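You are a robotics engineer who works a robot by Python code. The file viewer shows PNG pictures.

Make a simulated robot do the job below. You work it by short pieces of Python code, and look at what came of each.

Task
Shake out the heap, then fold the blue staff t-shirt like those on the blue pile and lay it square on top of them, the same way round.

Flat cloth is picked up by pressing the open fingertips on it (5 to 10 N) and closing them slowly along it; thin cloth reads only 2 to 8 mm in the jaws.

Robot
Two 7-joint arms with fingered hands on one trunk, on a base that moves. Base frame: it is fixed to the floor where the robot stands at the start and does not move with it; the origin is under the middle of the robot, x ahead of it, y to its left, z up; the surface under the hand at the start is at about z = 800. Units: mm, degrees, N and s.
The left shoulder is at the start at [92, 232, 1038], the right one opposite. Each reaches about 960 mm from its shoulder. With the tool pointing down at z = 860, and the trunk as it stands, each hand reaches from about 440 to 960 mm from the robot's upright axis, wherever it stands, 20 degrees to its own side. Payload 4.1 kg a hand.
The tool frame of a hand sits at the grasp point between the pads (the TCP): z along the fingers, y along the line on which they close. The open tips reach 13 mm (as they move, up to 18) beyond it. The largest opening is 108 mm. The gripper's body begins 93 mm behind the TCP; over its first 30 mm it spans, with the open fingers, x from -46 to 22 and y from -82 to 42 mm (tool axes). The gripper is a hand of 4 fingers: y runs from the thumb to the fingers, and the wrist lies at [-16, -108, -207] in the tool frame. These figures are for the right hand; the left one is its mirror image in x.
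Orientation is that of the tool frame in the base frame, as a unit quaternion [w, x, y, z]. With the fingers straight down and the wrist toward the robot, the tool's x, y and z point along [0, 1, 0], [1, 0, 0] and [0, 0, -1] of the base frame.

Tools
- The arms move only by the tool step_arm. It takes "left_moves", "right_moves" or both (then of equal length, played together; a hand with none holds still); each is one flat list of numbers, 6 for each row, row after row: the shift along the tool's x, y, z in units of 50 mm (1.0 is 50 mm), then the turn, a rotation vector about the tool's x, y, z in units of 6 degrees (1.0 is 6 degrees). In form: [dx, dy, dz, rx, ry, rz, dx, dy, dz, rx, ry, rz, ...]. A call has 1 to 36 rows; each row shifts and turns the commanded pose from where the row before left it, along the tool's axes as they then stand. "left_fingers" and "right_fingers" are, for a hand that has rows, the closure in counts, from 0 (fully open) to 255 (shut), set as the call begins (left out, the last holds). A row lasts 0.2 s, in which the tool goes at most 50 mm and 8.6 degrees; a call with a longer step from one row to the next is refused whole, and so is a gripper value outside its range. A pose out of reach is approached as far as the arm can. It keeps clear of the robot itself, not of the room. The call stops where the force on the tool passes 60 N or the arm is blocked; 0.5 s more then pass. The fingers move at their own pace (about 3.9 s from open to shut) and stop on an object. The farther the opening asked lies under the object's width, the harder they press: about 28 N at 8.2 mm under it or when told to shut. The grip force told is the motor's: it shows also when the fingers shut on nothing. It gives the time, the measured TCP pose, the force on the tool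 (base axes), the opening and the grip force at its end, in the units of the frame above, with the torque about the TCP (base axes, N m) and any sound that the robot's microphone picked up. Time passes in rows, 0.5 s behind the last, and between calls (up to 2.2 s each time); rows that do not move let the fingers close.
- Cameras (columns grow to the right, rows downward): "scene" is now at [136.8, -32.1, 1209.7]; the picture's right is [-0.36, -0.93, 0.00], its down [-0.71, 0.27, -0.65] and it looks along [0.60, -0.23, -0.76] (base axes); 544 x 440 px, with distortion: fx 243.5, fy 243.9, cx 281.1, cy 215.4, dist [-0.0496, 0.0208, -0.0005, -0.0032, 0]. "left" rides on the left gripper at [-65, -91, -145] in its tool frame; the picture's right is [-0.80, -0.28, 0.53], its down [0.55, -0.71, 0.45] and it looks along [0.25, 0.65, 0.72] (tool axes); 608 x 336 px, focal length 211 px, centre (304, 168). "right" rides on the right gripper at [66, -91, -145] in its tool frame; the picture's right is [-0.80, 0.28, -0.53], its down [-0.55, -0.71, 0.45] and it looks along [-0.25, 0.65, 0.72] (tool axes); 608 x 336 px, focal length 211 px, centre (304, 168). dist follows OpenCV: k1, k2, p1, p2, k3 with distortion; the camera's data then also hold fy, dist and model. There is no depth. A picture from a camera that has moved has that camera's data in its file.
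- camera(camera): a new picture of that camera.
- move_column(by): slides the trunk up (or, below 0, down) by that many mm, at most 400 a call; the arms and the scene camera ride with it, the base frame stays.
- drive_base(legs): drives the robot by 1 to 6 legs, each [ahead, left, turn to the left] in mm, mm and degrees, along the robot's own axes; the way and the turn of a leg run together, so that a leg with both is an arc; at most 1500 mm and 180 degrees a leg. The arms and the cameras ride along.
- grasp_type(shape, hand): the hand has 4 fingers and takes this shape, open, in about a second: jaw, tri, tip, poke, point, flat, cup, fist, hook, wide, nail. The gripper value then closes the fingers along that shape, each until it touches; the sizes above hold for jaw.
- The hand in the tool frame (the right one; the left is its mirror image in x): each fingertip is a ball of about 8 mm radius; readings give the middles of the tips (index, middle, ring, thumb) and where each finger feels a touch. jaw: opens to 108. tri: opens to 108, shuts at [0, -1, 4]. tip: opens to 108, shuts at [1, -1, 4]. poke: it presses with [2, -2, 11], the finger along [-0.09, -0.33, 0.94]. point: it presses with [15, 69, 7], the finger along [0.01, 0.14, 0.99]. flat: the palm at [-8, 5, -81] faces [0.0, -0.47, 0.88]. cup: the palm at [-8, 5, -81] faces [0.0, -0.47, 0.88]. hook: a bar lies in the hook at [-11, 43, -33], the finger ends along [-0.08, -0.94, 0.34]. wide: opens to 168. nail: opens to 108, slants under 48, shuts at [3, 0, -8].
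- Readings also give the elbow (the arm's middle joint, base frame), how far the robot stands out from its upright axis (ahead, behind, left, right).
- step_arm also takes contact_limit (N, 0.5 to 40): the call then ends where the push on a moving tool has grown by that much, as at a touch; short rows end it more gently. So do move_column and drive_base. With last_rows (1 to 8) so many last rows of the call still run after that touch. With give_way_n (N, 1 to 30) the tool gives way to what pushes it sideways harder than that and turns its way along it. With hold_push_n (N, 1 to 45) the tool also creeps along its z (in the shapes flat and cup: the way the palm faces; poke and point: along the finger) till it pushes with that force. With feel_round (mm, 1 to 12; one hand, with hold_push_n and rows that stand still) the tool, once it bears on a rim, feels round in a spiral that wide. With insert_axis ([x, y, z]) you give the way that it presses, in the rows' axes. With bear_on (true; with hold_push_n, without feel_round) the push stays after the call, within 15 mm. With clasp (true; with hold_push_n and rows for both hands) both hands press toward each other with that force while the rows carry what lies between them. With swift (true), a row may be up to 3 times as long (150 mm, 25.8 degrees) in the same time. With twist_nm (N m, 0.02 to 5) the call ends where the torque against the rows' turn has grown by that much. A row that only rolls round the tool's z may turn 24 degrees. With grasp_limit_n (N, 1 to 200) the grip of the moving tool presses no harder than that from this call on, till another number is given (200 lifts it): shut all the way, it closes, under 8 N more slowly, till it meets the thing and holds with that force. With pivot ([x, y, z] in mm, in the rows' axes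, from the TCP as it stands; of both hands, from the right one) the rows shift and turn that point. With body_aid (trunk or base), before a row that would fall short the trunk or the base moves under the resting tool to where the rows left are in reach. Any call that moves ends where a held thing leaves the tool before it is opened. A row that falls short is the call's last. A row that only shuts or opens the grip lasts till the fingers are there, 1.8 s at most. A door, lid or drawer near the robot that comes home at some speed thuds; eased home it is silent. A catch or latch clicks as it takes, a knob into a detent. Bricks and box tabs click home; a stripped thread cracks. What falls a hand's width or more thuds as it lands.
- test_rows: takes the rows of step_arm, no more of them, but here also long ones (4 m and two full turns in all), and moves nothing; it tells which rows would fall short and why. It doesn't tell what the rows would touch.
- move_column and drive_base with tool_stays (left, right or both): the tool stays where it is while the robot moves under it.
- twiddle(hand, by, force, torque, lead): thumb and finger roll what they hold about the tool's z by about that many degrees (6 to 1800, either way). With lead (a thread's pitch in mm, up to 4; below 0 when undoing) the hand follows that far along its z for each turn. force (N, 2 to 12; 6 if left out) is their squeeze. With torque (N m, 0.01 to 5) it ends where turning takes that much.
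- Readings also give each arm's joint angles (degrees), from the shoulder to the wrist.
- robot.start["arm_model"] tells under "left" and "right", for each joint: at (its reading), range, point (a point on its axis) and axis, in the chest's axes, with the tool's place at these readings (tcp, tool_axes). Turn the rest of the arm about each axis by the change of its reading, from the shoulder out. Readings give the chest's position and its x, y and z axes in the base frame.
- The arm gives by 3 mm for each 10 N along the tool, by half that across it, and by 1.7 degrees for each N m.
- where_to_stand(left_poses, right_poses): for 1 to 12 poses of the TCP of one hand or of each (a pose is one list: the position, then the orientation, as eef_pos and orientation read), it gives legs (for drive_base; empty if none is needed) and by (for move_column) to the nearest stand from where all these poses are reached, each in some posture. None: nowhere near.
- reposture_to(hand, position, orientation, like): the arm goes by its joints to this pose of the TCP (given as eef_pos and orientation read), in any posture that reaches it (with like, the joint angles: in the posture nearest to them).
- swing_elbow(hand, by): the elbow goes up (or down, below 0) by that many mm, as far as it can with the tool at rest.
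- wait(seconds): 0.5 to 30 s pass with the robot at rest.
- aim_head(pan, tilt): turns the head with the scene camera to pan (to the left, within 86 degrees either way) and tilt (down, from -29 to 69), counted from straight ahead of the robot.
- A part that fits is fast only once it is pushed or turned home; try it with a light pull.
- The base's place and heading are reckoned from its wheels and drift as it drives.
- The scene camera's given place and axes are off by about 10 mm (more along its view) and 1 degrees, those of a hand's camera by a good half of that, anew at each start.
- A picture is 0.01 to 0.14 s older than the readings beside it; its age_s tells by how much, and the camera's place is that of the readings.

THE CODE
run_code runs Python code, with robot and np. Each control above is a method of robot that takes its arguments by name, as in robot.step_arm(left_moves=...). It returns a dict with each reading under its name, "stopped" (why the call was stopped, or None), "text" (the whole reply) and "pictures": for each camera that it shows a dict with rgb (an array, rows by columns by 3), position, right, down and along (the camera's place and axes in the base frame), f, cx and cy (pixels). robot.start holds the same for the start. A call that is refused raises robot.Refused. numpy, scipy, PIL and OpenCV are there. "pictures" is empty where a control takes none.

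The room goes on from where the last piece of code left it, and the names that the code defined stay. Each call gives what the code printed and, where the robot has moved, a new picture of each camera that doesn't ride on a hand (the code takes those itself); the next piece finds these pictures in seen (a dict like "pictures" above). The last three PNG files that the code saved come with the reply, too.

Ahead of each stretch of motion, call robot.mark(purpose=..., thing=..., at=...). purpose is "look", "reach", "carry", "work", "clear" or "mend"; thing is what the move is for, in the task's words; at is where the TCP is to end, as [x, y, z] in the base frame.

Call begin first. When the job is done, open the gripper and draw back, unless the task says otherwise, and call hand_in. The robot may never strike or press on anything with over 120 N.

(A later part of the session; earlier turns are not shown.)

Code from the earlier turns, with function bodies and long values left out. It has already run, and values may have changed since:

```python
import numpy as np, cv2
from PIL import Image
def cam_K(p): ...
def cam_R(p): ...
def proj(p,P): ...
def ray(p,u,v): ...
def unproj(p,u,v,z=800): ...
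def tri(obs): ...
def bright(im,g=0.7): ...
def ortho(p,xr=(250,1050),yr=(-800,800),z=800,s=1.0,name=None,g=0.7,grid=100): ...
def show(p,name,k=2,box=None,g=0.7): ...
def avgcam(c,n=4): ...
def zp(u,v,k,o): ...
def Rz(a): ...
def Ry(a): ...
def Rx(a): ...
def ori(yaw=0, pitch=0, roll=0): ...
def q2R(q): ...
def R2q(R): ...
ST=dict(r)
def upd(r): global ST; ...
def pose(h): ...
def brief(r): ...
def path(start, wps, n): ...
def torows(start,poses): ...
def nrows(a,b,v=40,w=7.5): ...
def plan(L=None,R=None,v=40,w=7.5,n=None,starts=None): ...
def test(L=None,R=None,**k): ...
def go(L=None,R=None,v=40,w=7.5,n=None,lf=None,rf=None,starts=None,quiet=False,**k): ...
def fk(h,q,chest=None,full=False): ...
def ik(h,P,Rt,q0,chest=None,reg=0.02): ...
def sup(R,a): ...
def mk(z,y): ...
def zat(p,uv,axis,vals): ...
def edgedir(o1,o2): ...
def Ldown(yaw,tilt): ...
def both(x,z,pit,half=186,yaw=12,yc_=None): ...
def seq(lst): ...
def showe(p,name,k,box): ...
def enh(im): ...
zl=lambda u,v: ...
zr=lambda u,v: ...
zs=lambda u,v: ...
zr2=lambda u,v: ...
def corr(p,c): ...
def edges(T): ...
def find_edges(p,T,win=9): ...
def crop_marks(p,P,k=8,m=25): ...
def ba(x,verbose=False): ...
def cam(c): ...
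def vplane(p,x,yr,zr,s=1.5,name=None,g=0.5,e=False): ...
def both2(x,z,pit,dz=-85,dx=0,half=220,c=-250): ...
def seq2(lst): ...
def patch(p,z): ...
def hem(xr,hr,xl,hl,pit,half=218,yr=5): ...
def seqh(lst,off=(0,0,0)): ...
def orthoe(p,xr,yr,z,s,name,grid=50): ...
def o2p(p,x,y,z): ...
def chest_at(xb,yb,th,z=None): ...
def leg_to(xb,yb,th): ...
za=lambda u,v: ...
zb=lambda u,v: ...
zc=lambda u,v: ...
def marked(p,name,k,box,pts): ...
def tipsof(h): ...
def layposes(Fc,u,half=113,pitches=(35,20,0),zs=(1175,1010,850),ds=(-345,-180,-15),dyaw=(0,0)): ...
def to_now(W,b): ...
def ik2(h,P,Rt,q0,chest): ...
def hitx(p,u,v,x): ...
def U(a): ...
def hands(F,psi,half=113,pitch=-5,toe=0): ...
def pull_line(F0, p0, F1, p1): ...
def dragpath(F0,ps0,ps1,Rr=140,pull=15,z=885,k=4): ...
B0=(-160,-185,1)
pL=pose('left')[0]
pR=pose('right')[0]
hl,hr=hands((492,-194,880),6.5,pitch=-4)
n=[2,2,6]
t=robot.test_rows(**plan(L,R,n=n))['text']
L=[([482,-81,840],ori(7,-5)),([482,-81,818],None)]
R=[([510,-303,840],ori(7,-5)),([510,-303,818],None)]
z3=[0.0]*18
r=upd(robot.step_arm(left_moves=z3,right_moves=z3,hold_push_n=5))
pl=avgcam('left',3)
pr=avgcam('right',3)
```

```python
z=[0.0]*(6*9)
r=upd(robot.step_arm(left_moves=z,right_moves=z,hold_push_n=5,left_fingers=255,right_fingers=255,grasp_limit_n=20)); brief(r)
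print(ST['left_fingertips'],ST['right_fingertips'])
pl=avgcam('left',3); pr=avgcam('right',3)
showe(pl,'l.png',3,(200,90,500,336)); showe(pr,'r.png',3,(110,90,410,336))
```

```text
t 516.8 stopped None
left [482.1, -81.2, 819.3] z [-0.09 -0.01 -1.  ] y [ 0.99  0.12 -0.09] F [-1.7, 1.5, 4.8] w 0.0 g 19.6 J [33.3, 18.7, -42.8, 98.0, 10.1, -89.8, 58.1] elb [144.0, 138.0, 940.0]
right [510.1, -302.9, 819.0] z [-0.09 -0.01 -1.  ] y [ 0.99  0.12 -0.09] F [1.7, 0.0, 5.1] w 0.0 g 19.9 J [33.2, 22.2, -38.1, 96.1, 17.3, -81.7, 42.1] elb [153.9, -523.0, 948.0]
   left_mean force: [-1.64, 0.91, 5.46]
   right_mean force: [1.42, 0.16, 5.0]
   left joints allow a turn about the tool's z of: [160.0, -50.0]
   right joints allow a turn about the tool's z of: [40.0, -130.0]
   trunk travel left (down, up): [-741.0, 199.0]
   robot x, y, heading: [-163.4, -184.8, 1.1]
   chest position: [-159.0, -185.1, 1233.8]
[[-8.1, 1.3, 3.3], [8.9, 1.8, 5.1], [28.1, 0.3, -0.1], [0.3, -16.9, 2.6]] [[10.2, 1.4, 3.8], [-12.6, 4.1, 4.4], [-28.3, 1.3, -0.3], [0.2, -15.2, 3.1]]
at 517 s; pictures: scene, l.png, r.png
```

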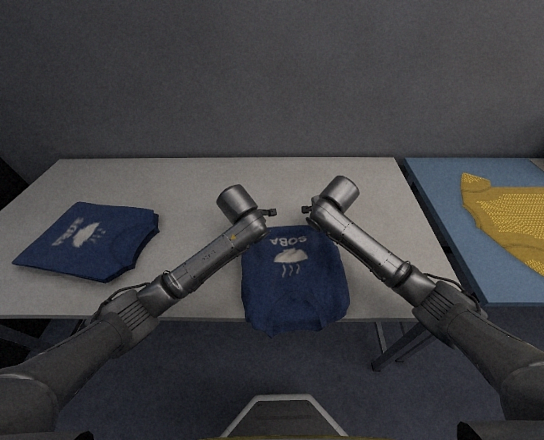

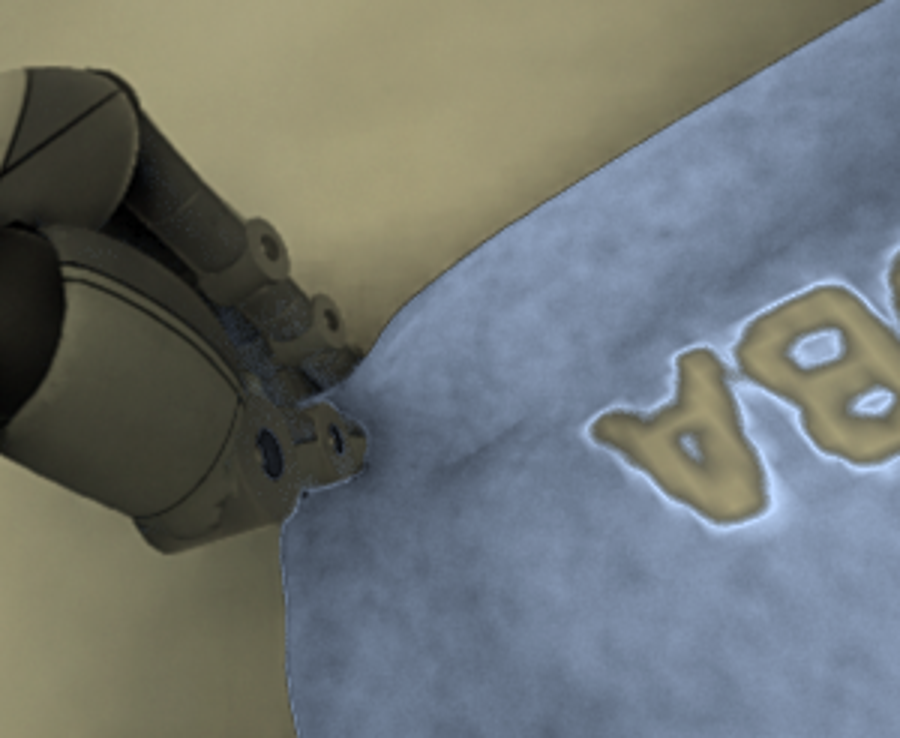

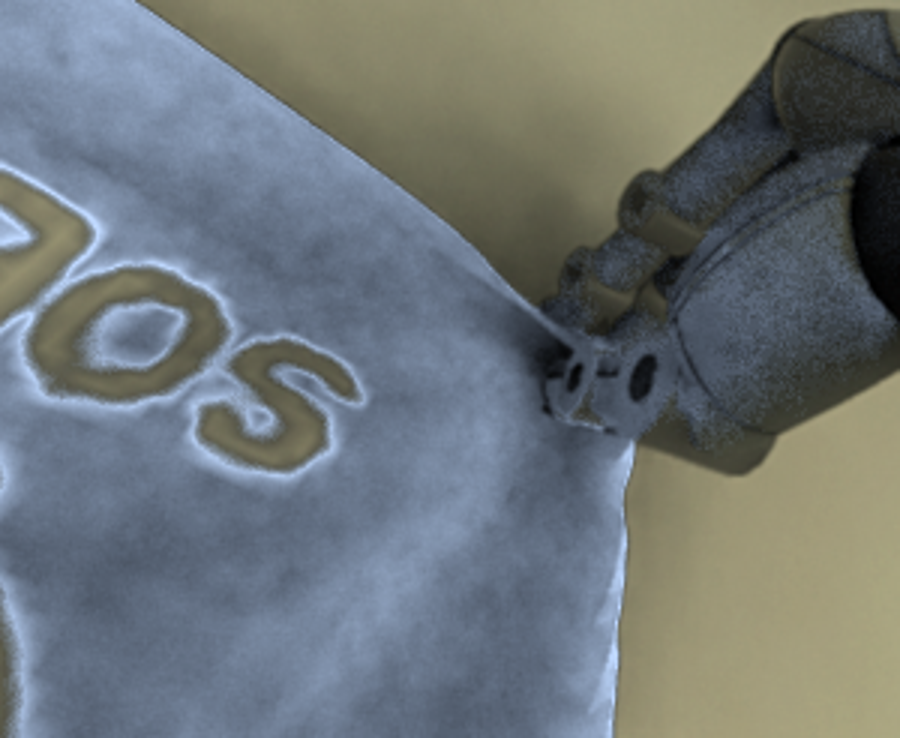

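```python
W=dragpath((496,-192),7.2,45,z=880,k=4)
robot.mark(purpose='carry',thing='folded blue staff t-shirt',at=[float(v) for v in hands(*W[-1],half=114)[1][0]])
L=[hands(F,ps,half=114,pitch=-5)[0] for F,ps in W]; R=[hands(F,ps,half=114,pitch=-5)[1] for F,ps in W]
n=[5,3,3,3,3]
t=robot.test_rows(**plan(L,R,n=n))['text']; print(t)
if t.startswith('every'):
    r=go(L,R,n=n)
    print(ST['left_fingertips'],ST['right_fingertips'])
    p=avgcam('scene',4)
    pl=avgcam('left',3); pr=avgcam('right',3)
    orthoe(p,(120,700),(-450,150),815,1.5,'o.png')
    im=np.vstack([enh(pl['rgb']),enh(pr['rgb'])]); Image.fromarray(im).resize((912,1008),Image.BICUBIC).save('h.png')
```

```text
every row is in reach
left fingertips at the last pose, as now bent (base frame): [[460.0, 42.0, 875.0], [449.0, 55.0, 874.0], [434.0, 67.0, 880.0], [442.0, 35.0, 878.0]]
right fingertips at the last pose, as now bent (base frame): [[608.0, -106.0, 876.0], [625.0, -120.0, 875.0], [635.0, -133.0, 880.0], [604.0, -125.0, 878.0]]
t 521.4 stopped None
left [454.0, 47.9, 879.1] z [-0.06 -0.06 -1.  ] y [ 0.7   0.7  -0.08] F [0.2, 0.1, -1.9] w 0.0 g 19.7 J [29.8, 20.7, -30.4, 106.7, 1.5, -114.0, 76.9] elb [127.0, 159.0, 935.0]
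right [614.6, -113.2, 880.4] z [-0.06 -0.06 -1.  ] y [ 0.7   0.71 -0.08] F [1.0, 2.7, 0.6] w 0.0 g 19.5 J [62.5, 6.9, -42.4, 56.6, 45.5, -65.5, 3.0] elb [270.0, -374.0, 1074.0]
   left joints allow a turn about the tool's z of: [270.0, -30.0]
   right joints allow a turn about the tool's z of: [30.0, -20.0]
   trunk travel left (down, up): [-741.0, 199.0]
   robot x, y, heading: [-163.4, -184.8, 1.1]
   chest position: [-157.6, -184.0, 1233.9]
[[-8.1, 1.3, 3.3], [7.7, 2.2, 5.2], [28.1, 0.3, -0.1], [0.3, -16.9, 2.6]] [[10.2, 1.4, 3.8], [-12.6, 4.1, 4.4], [-28.3, 1.3, -0.3], [0.3, -13.7, 2.8]]
at 521 s; pictures: scene, o.png, h.png
```

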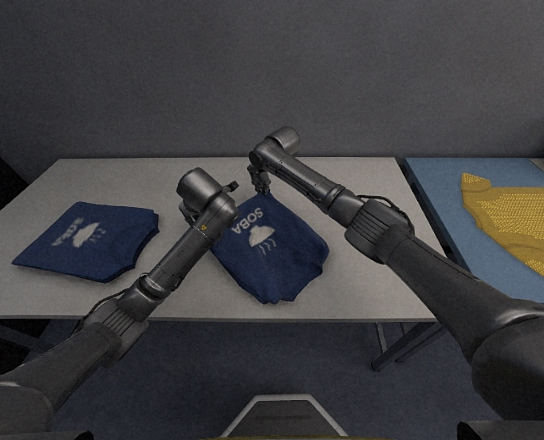

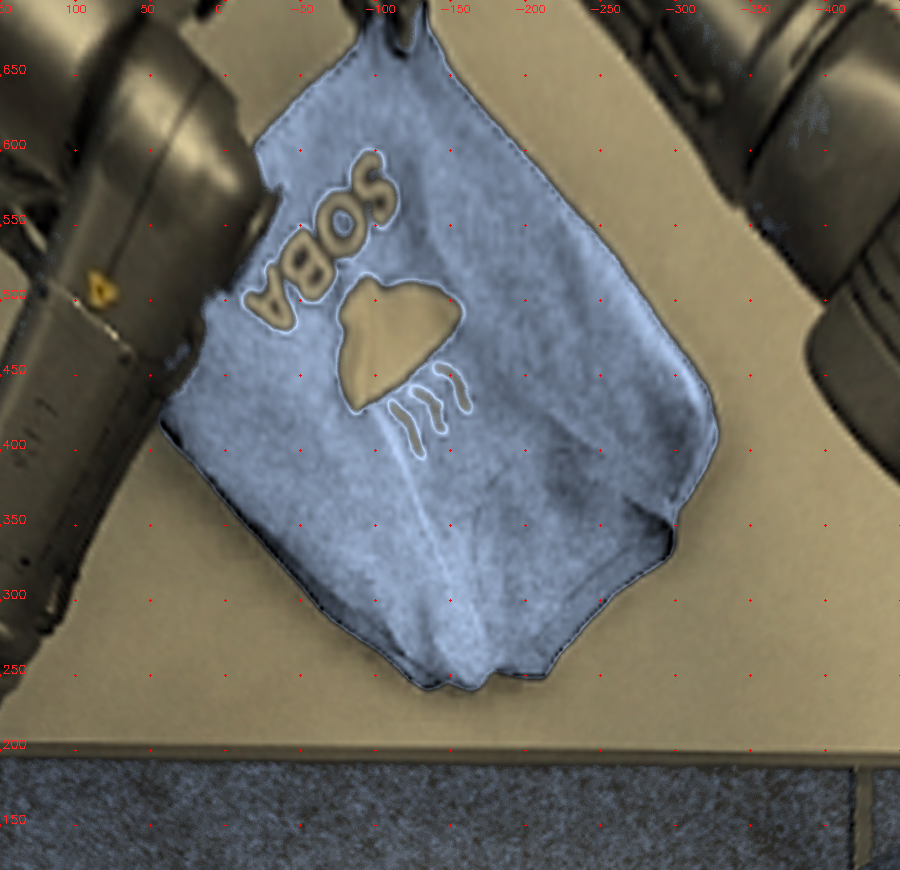

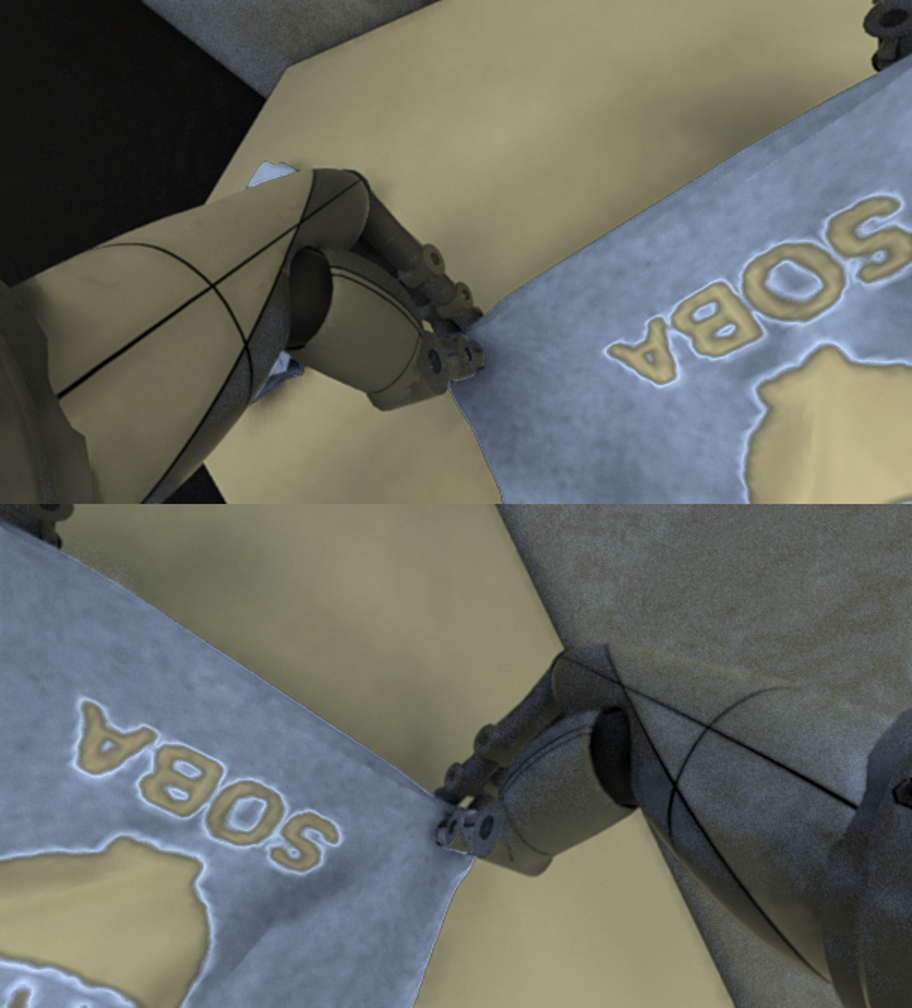

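```python
def Fnow():
    a=pose('left')[0]; b=pose('right')[0]; d=a-b
    return (a+b)/2, np.degrees(np.arctan2(d[1],d[0]))-90
def base_for(F,psi):
    x0,y0,t0=ST['robot x, y, heading']; Fc,pc=Fnow()
    Fr=Rz(-t0)@(Fc-[x0,y0,0]); th=t0+psi-pc
    b=np.array([F[0],F[1],0])-Rz(th)@Fr
    return float(b[0]),float(b[1]),float(th)
print(Fnow()); B1=base_for((458,175),81); print(B1,leg_to(*B1))
robot.mark(purpose='carry',thing='folded blue staff t-shirt',at=[571,157,880])
r=upd(robot.drive_base(legs=[leg_to(*B1)])); brief(r)
print(Fnow(),ST['left_fingertips'],ST['right_fingertips'])
p=avgcam('scene',6)
pl=avgcam('left',4); pr=avgcam('right',4)
orthoe(p,(200,750),(-250,700),825,1.3,'o.png')
im=np.vstack([enh(pl['rgb']),enh(pr['rgb'])]); Image.fromarray(im).resize((1216,1344),Image.BICUBIC).save('h.png')
```

```text
(array([534.3 , -32.65, 879.75]), np.float64(44.91094850267763))
(-16.19035168222632, -358.9273572982437, 37.18905149732237) [83.3334365522213, -216.33332204773095, 36.089051497322366]
t 524.2 stopped None
left [335.1, 200.9, 879.1] z [-0.01 -0.09 -1.  ] y [ 0.14  0.99 -0.09] F [-1.0, 0.1, 1.3] w 0.0 g 19.9 J [29.8, 20.7, -30.4, 106.7, 1.5, -114.0, 76.9] elb [7.0, 92.0, 935.0]
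right [560.3, 169.5, 880.4] z [-0.01 -0.09 -1.  ] y [ 0.14  0.99 -0.09] F [-1.3, 1.0, 0.5] w 0.0 g 19.8 J [62.5, 6.9, -42.4, 56.5, 45.5, -65.5, 3.0] elb [444.0, -246.0, 1074.0]
   trunk travel left (down, up): [-741.0, 199.0]
   robot x, y, heading: [-13.4, -359.2, 38.2]
   chest position: [-12.4, -353.3, 1233.9]
(array([447.7 , 185.2 , 879.75]), np.float64(82.06233205684447)) [[-8.1, 1.3, 3.3], [7.7, 2.2, 5.2], [28.1, 0.3, -0.1], [0.3, -16.9, 2.6]] [[10.2, 1.4, 3.8], [-12.6, 4.1, 4.4], [-28.3, 1.3, -0.3], [0.3, -13.7, 2.8]]
at 524 s; pictures: scene, o.png, h.png
```

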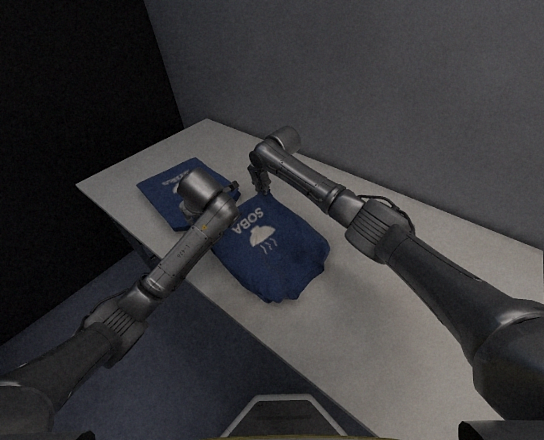

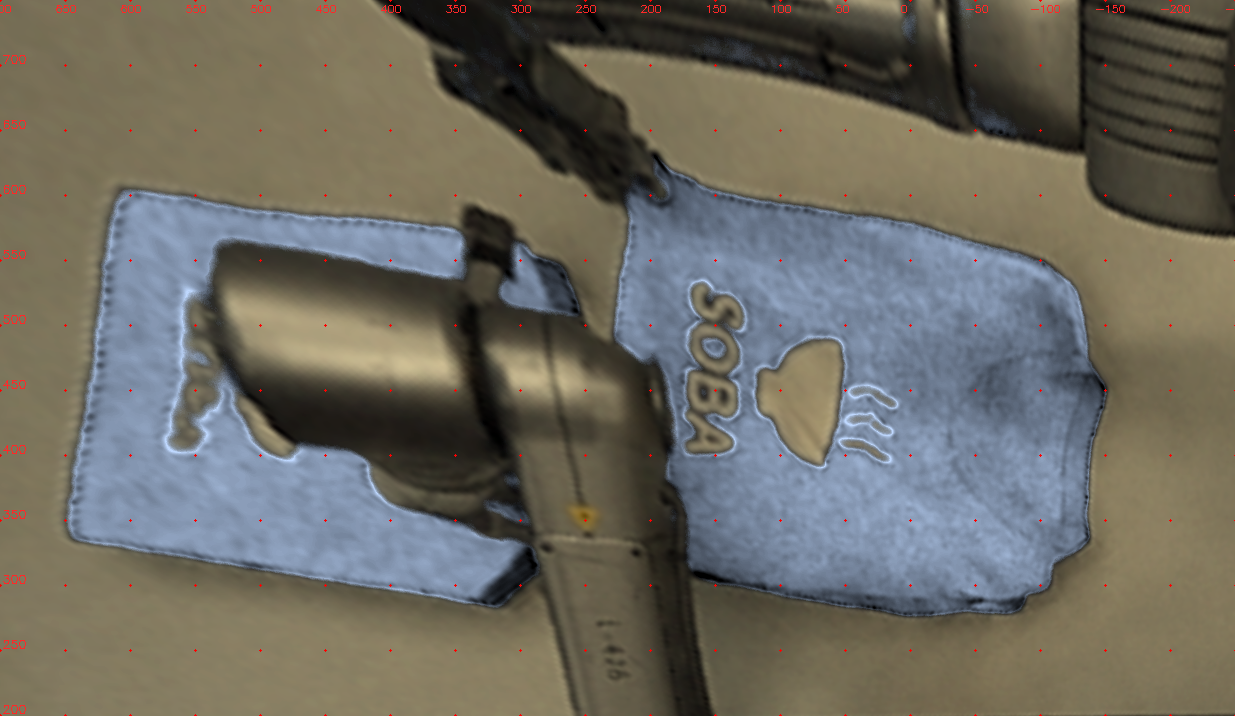

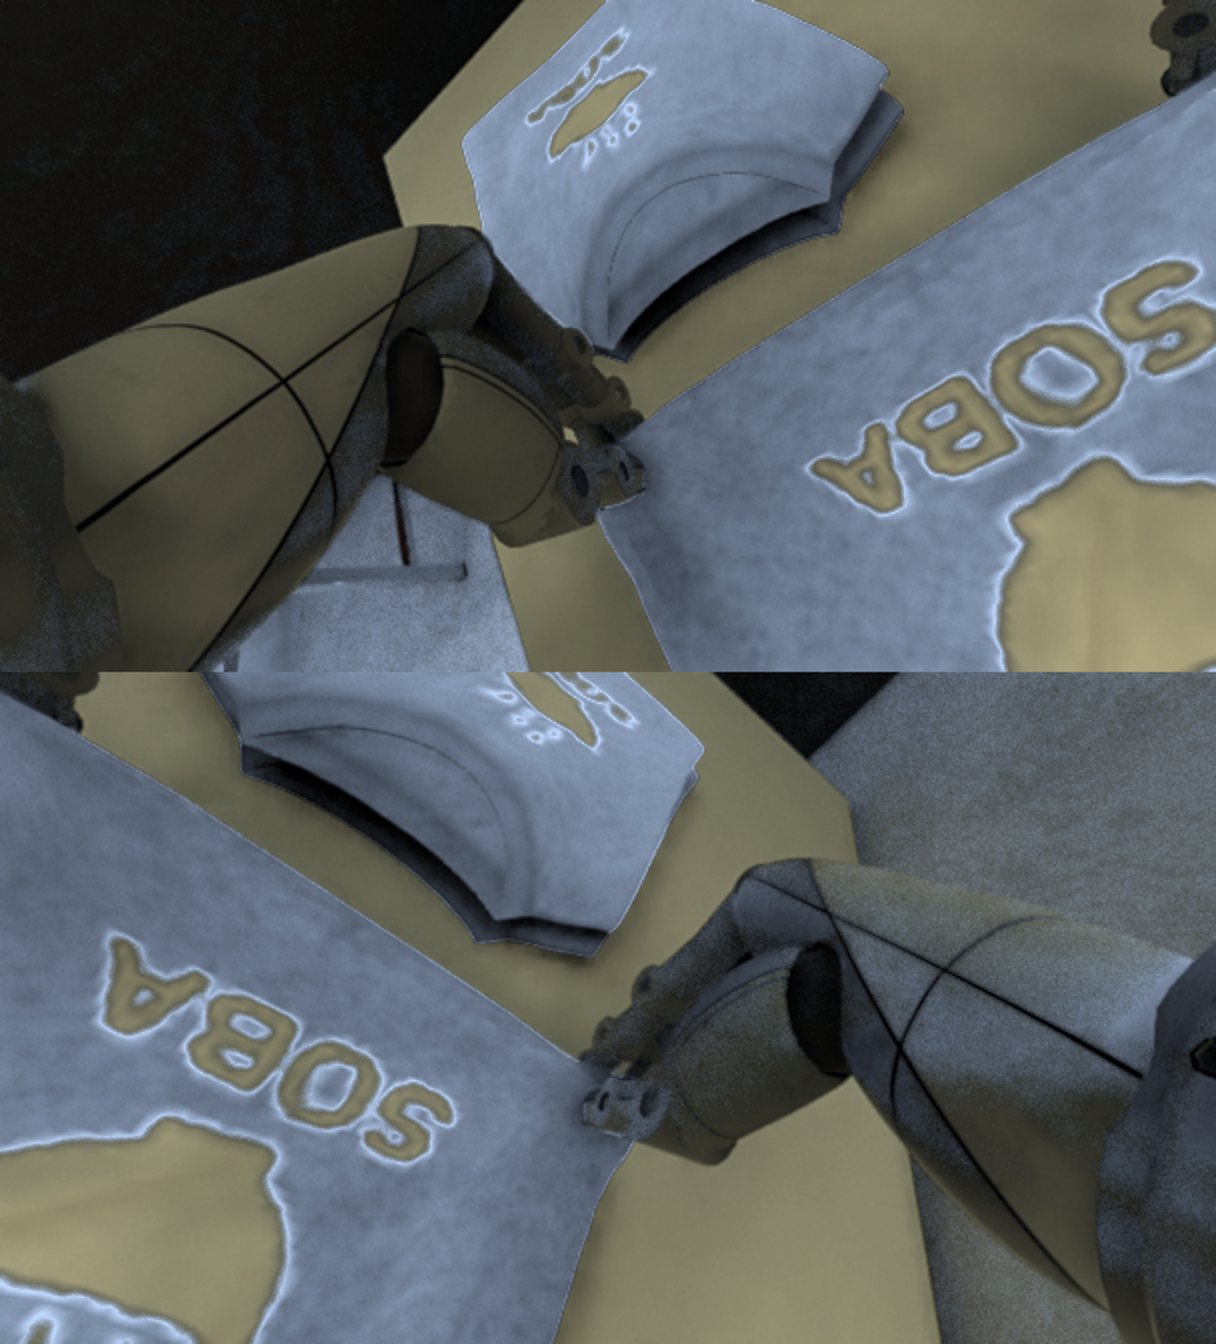

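```python
f=lambda q,u_,v_,o=0:(q,u_/2-0.5,(v_-o)/2-0.5)
print('neckR',tri([f(pl,829,197),f(pr,497,920,672)]))
print('neckL',tri([f(pl,609,350),f(pr,241,742,672)]))
print('farcollar',tri([f(pl,888,72),f(pr,607,932,672)]))
print('lower neckR',tri([f(pl,838,233),f(pr,476,940,672)]))
print('lower farcollar',tri([f(pl,904,108),f(pr,592,956,672)]))
for z_ in (828,833):
    print(z_,'nearfold L',unproj(*f(pl,463,140),z_).round(),'farfold R',unproj(*f(pr,703,746,672),z_).round())
ims=[orthoe(q,(240,660),(200,700),831,1.3,None) for q in (pl,pr,p)]
Image.fromarray(np.hstack(ims)).save('o2.png')
showe(p,'s.png',5,(120,145,340,315))
```

```text
neckR (array([490.31810567, 259.45602141, 821.7988827 ]), [array([0.2, 0.4]), array([ 0.2, -0.3])])
neckL (array([339.4732283 , 282.25140289, 817.30346164]), [array([0. , 0.1]), array([ 0.1, -0.1])])
farcollar (array([553.50098824, 284.98525612, 836.35035884]), [array([0.6, 1.3]), array([ 0.7, -0.9])])
lower neckR (array([484.91123551, 250.11987178, 804.4426466 ]), [array([-0.4, -0.7]), array([-0.5,  0.5])])
lower farcollar (array([554.81990757, 276.52907966, 816.24255982]), [array([0.1, 0.2]), array([ 0.1, -0.1])])
828 nearfold L [330. 647. 828.] farfold R [597. 614. 828.]
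833 nearfold L [331. 634. 833.] farfold R [595. 601. 833.]
at 524 s; pictures: o2.png, s.png
```

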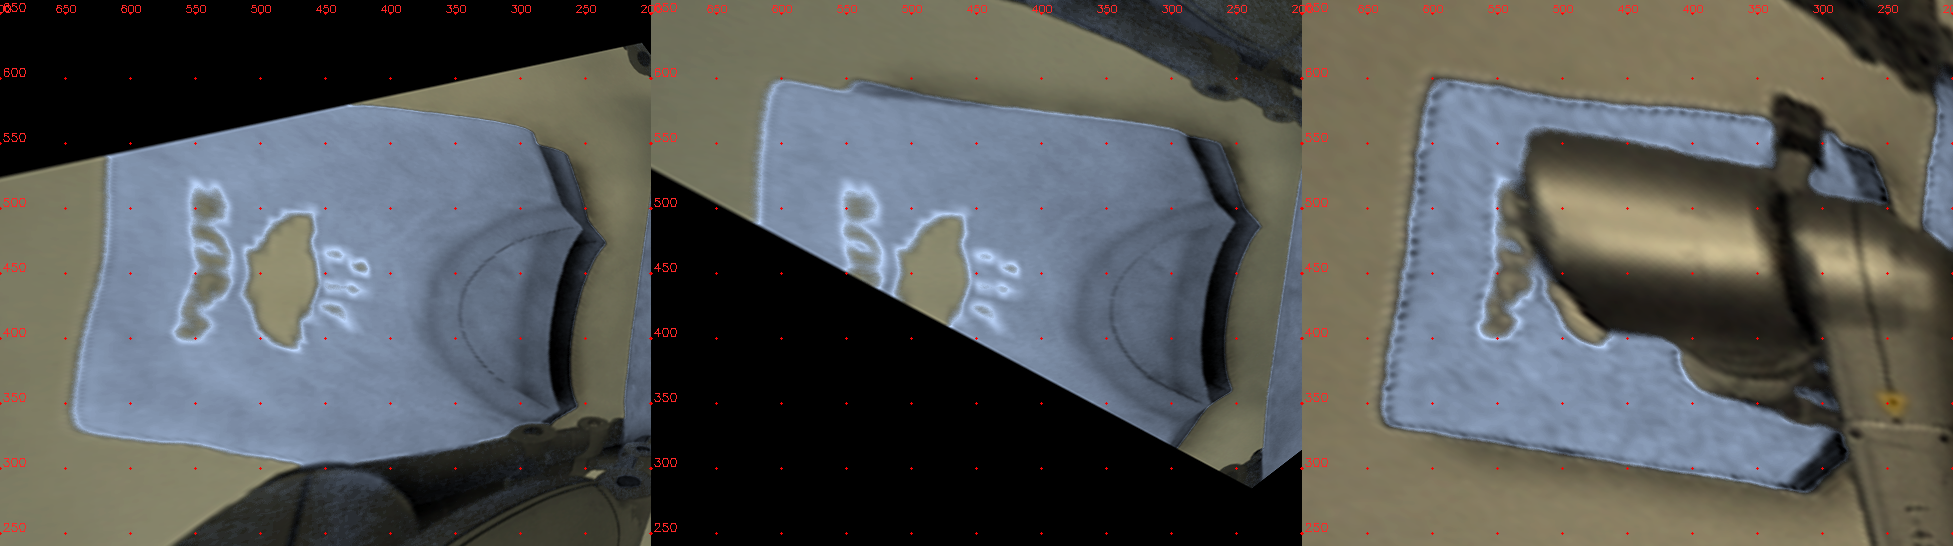

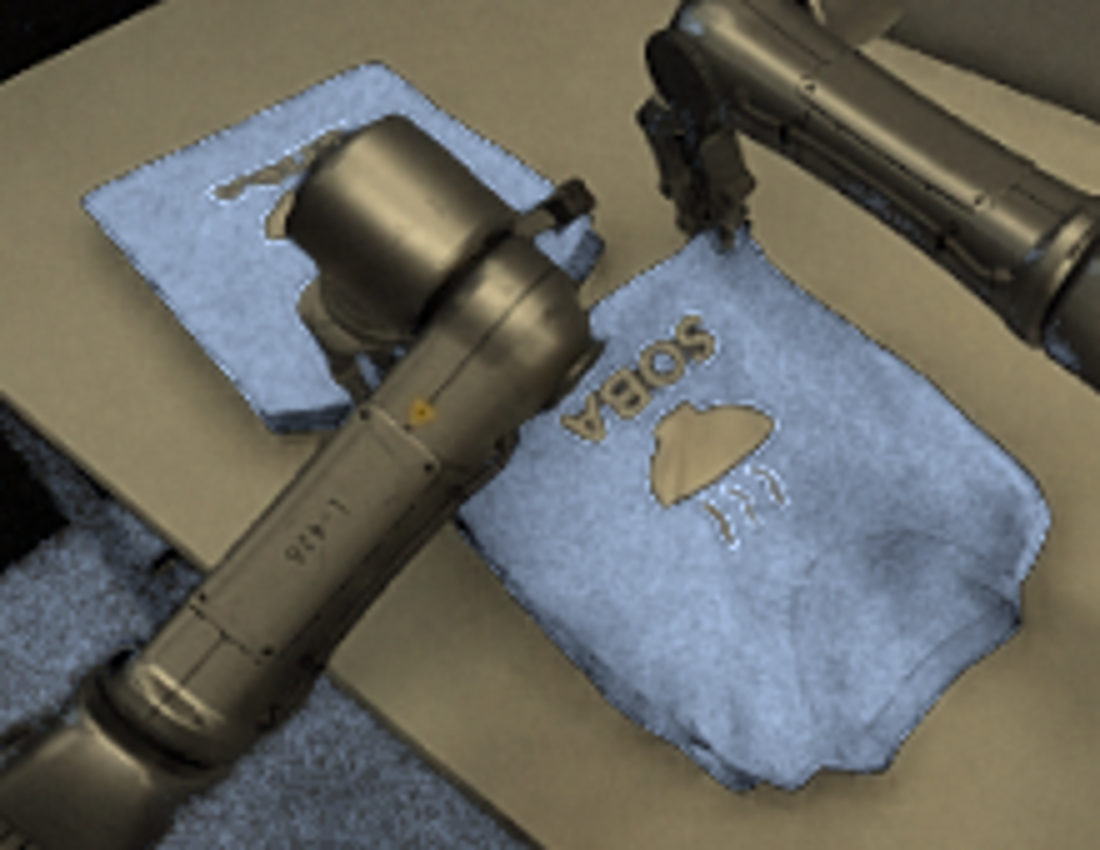

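```python
PF=np.array([464,622,0.]); uP=U(82.0); nP=U(172.0)
Fa=PF-205*uP
B=base_for(Fa,82.0); print(Fa,B,leg_to(*B))
robot.mark(purpose='carry',thing='folded blue staff t-shirt onto the blue pile',at=[float(v) for v in (Fa-114*nP+[0,0,880])])
r=upd(robot.drive_base(legs=[leg_to(*B)])); brief(r)
print(Fnow(),ST['left_fingertips'],ST['right_fingertips'])
p=avgcam('scene',6)
pl=avgcam('left',4); pr=avgcam('right',4)
showe(p,'s.png',5,(140,145,360,315))
im=np.vstack([enh(pl['rgb']),enh(pr['rgb'])]); Image.fromarray(im).resize((1216,1344),Image.BICUBIC).save('h.png')
ims=[orthoe(q,(240,660),(400,700),831,1.4,None) for q in (pl,pr)]+[orthoe(p,(240,660),(30,700),831,1.4,None)]
Image.fromarray(np.hstack(ims)).save('o2.png')
```

```text
[435.4695143  418.99504591   0.        ] (-26.222465272123713, -124.90300151987532, 38.137667943155535) [134.71012742150594, 192.12674491827738, -0.0623320568444683]
t 526.6 stopped None
left [320.5, 435.6, 879.3] z [-0.01 -0.09 -1.  ] y [ 0.13  0.99 -0.09] F [0.0, 1.4, 0.8] w 0.0 g 20.1 J [29.8, 20.7, -30.4, 106.7, 1.5, -114.0, 76.9] elb [-7.0, 326.0, 935.0]
right [545.8, 404.7, 880.6] z [-0.01 -0.09 -1.  ] y [ 0.13  0.99 -0.09] F [0.5, 1.2, -1.4] w 0.0 g 19.8 J [62.5, 6.9, -42.4, 56.5, 45.5, -65.5, 3.0] elb [430.0, -11.0, 1074.0]
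   trunk travel left (down, up): [-741.0, 199.0]
   robot x, y, heading: [-30.7, -121.6, 38.1]
   chest position: [-25.7, -119.4, 1233.9]
(array([433.15, 420.15, 879.95]), np.float64(82.19057963034476)) [[-8.1, 1.3, 3.3], [8.3, 2.5, 5.4], [27.4, 1.3, -0.1], [0.3, -16.9, 2.6]] [[10.2, 1.4, 3.8], [-11.3, 3.6, 6.6], [-28.3, 1.3, -0.3], [0.3, -13.7, 2.8]]
at 527 s; pictures: scene, s.png, h.png, o2.png
```

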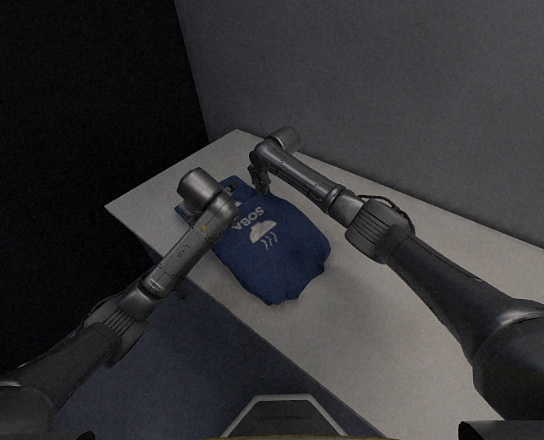

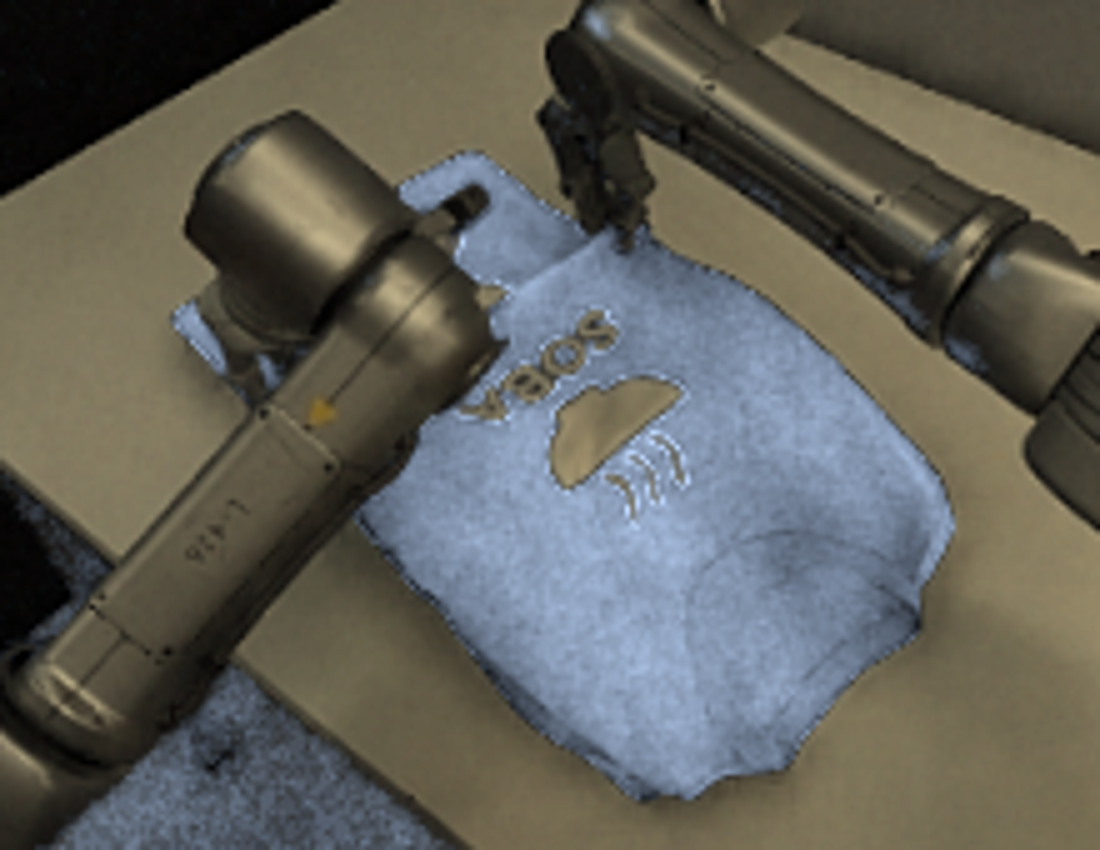

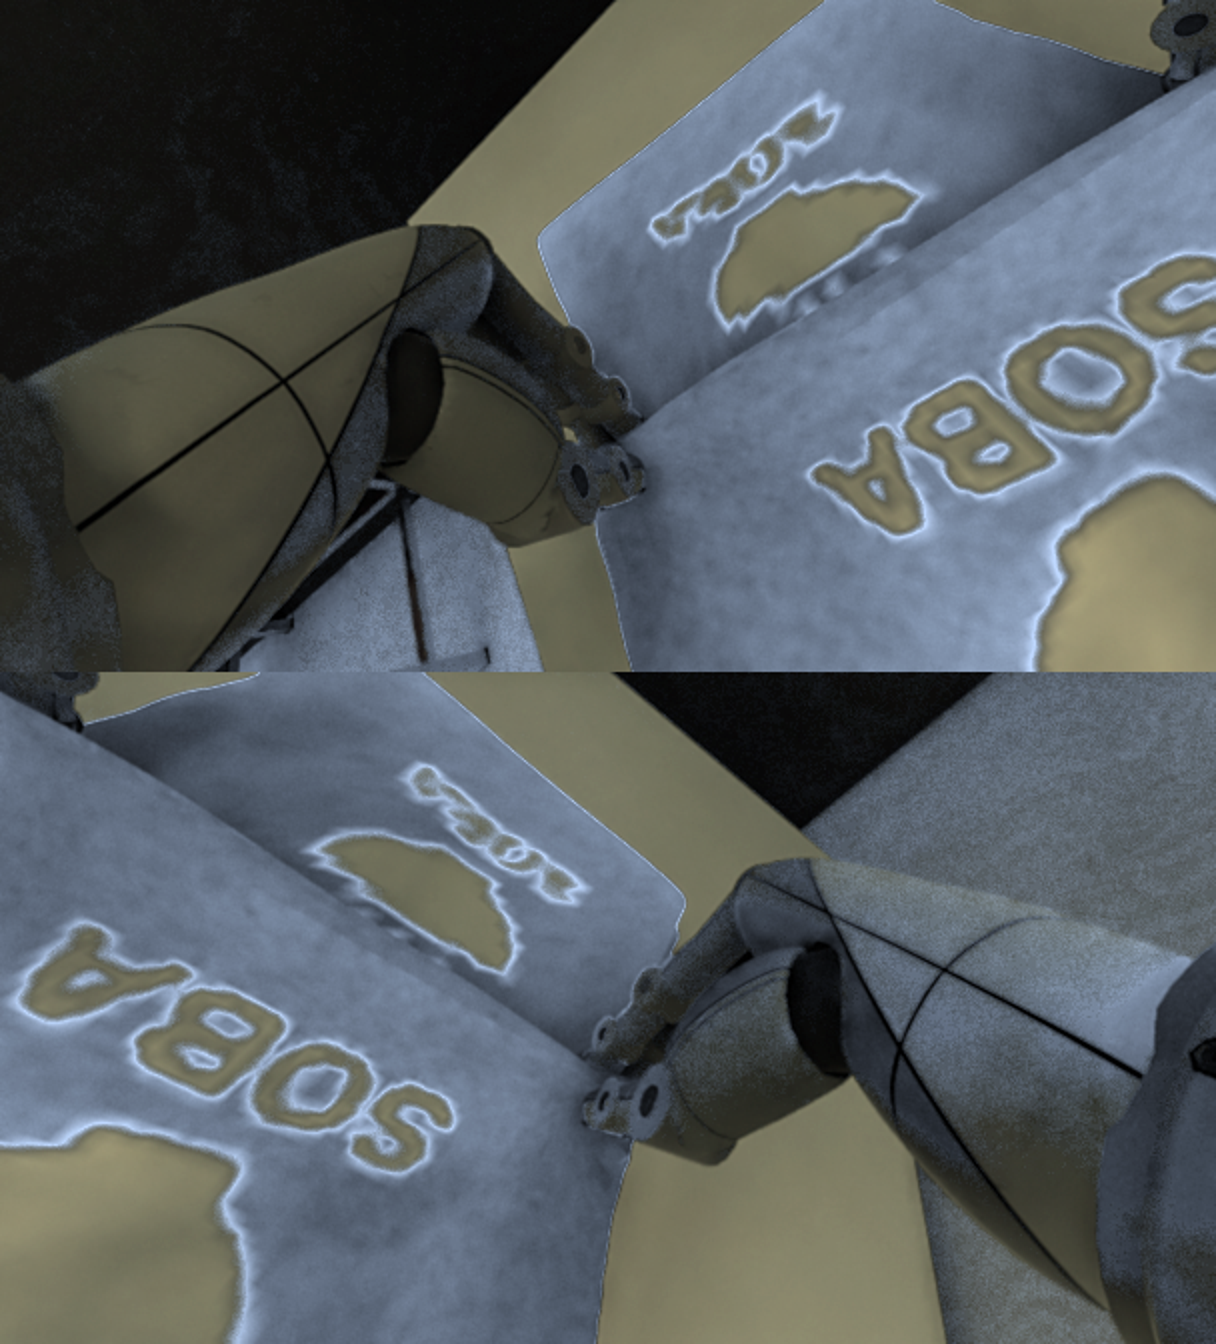

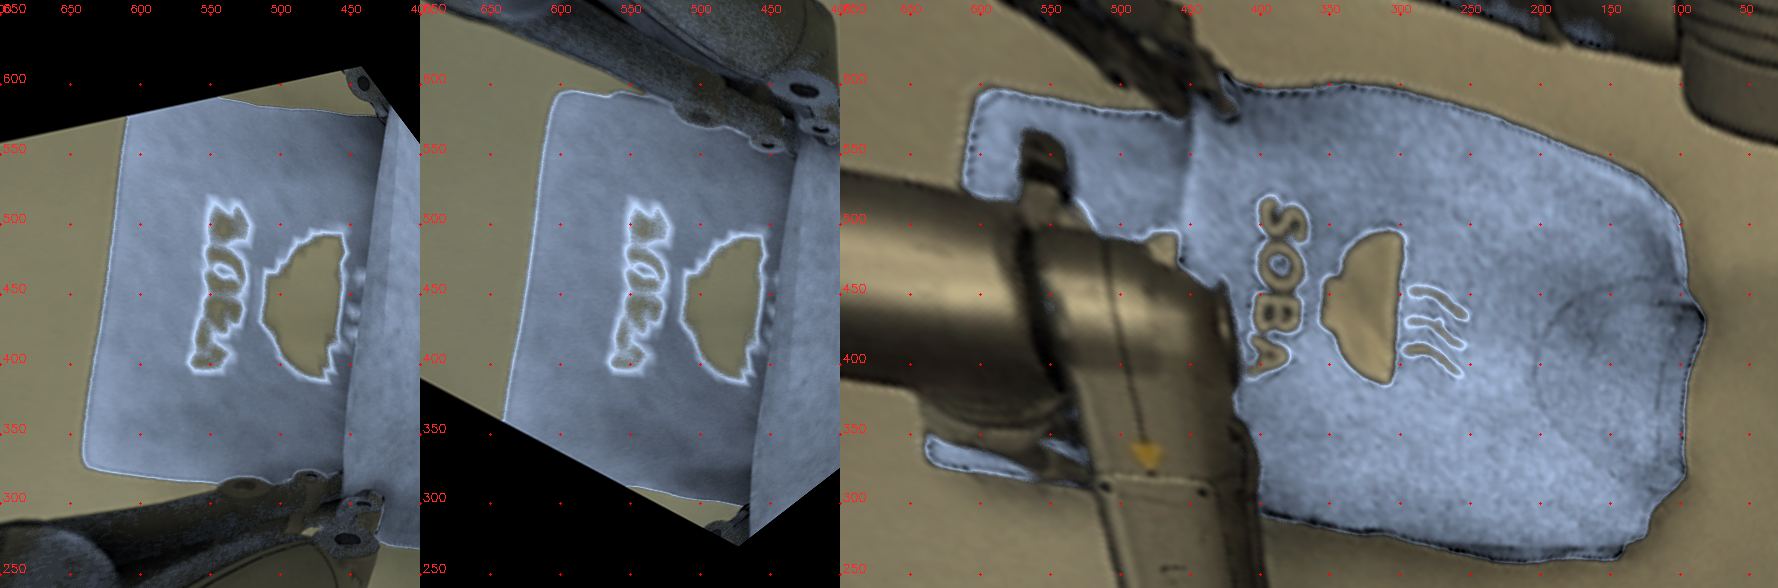

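```python
PF=np.array([460,622,0.])
Fe=PF-12*uP+4*nP
Fa=Fe-22*uP
B=base_for(Fa,82.0); print(Fa,B,leg_to(*B))
robot.mark(purpose='carry',thing='folded blue staff t-shirt onto the blue pile',at=[float(v) for v in (Fe-114*nP+[0,0,858])])
r=upd(robot.drive_base(legs=[leg_to(*B)])); brief(r)
print(Fnow(),ST['left_fingertips'],ST['right_fingertips'])
p=avgcam('scene',6)
pl=avgcam('left',4); pr=avgcam('right',4)
showe(p,'s.png',5,(140,145,360,315))
im=np.vstack([enh(pl['rgb']),enh(pr['rgb'])]); Image.fromarray(im).resize((1216,1344),Image.BICUBIC).save('h.png')
ims=[orthoe(q,(240,660),(450,700),831,1.4,None) for q in (pl,pr)]+[orthoe(p,(240,660),(180,700),845,1.4,None)]
Image.fromarray(np.hstack(ims)).save('o2.png')
```

```text
[451.30704229 588.88757807   0.        ] (-14.342380018766164, 48.68344951771894, 37.90942036965524) [117.7371973090011, 124.10481159928261, -0.19057963034476444]
t 528.7 stopped None
left [339.6, 604.9, 879.5] z [-0.01 -0.08 -1.  ] y [ 0.14  0.99 -0.08] F [0.4, 1.1, 1.1] w 0.0 g 19.4 J [29.8, 20.7, -30.4, 106.8, 1.5, -114.0, 76.9] elb [12.0, 496.0, 935.0]
right [564.8, 573.5, 880.8] z [-0.01 -0.09 -1.  ] y [ 0.14  0.99 -0.09] F [-0.3, 0.3, 0.4] w 0.0 g 19.9 J [62.5, 6.9, -42.4, 56.6, 45.5, -65.6, 3.0] elb [448.0, 158.0, 1074.0]
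   trunk travel left (down, up): [-741.0, 199.0]
   robot x, y, heading: [-10.3, 46.0, 37.9]
   chest position: [-7.8, 50.6, 1234.0]
(array([452.2 , 589.2 , 880.15]), np.float64(82.06233205684447)) [[-8.1, 1.3, 3.3], [8.3, 2.5, 5.4], [27.4, 1.3, -0.1], [0.3, -16.9, 2.6]] [[10.2, 1.4, 3.8], [-11.3, 3.6, 6.6], [-28.3, 1.3, -0.3], [0.3, -13.7, 2.8]]
at 529 s; pictures: scene, s.png, h.png, o2.png
```

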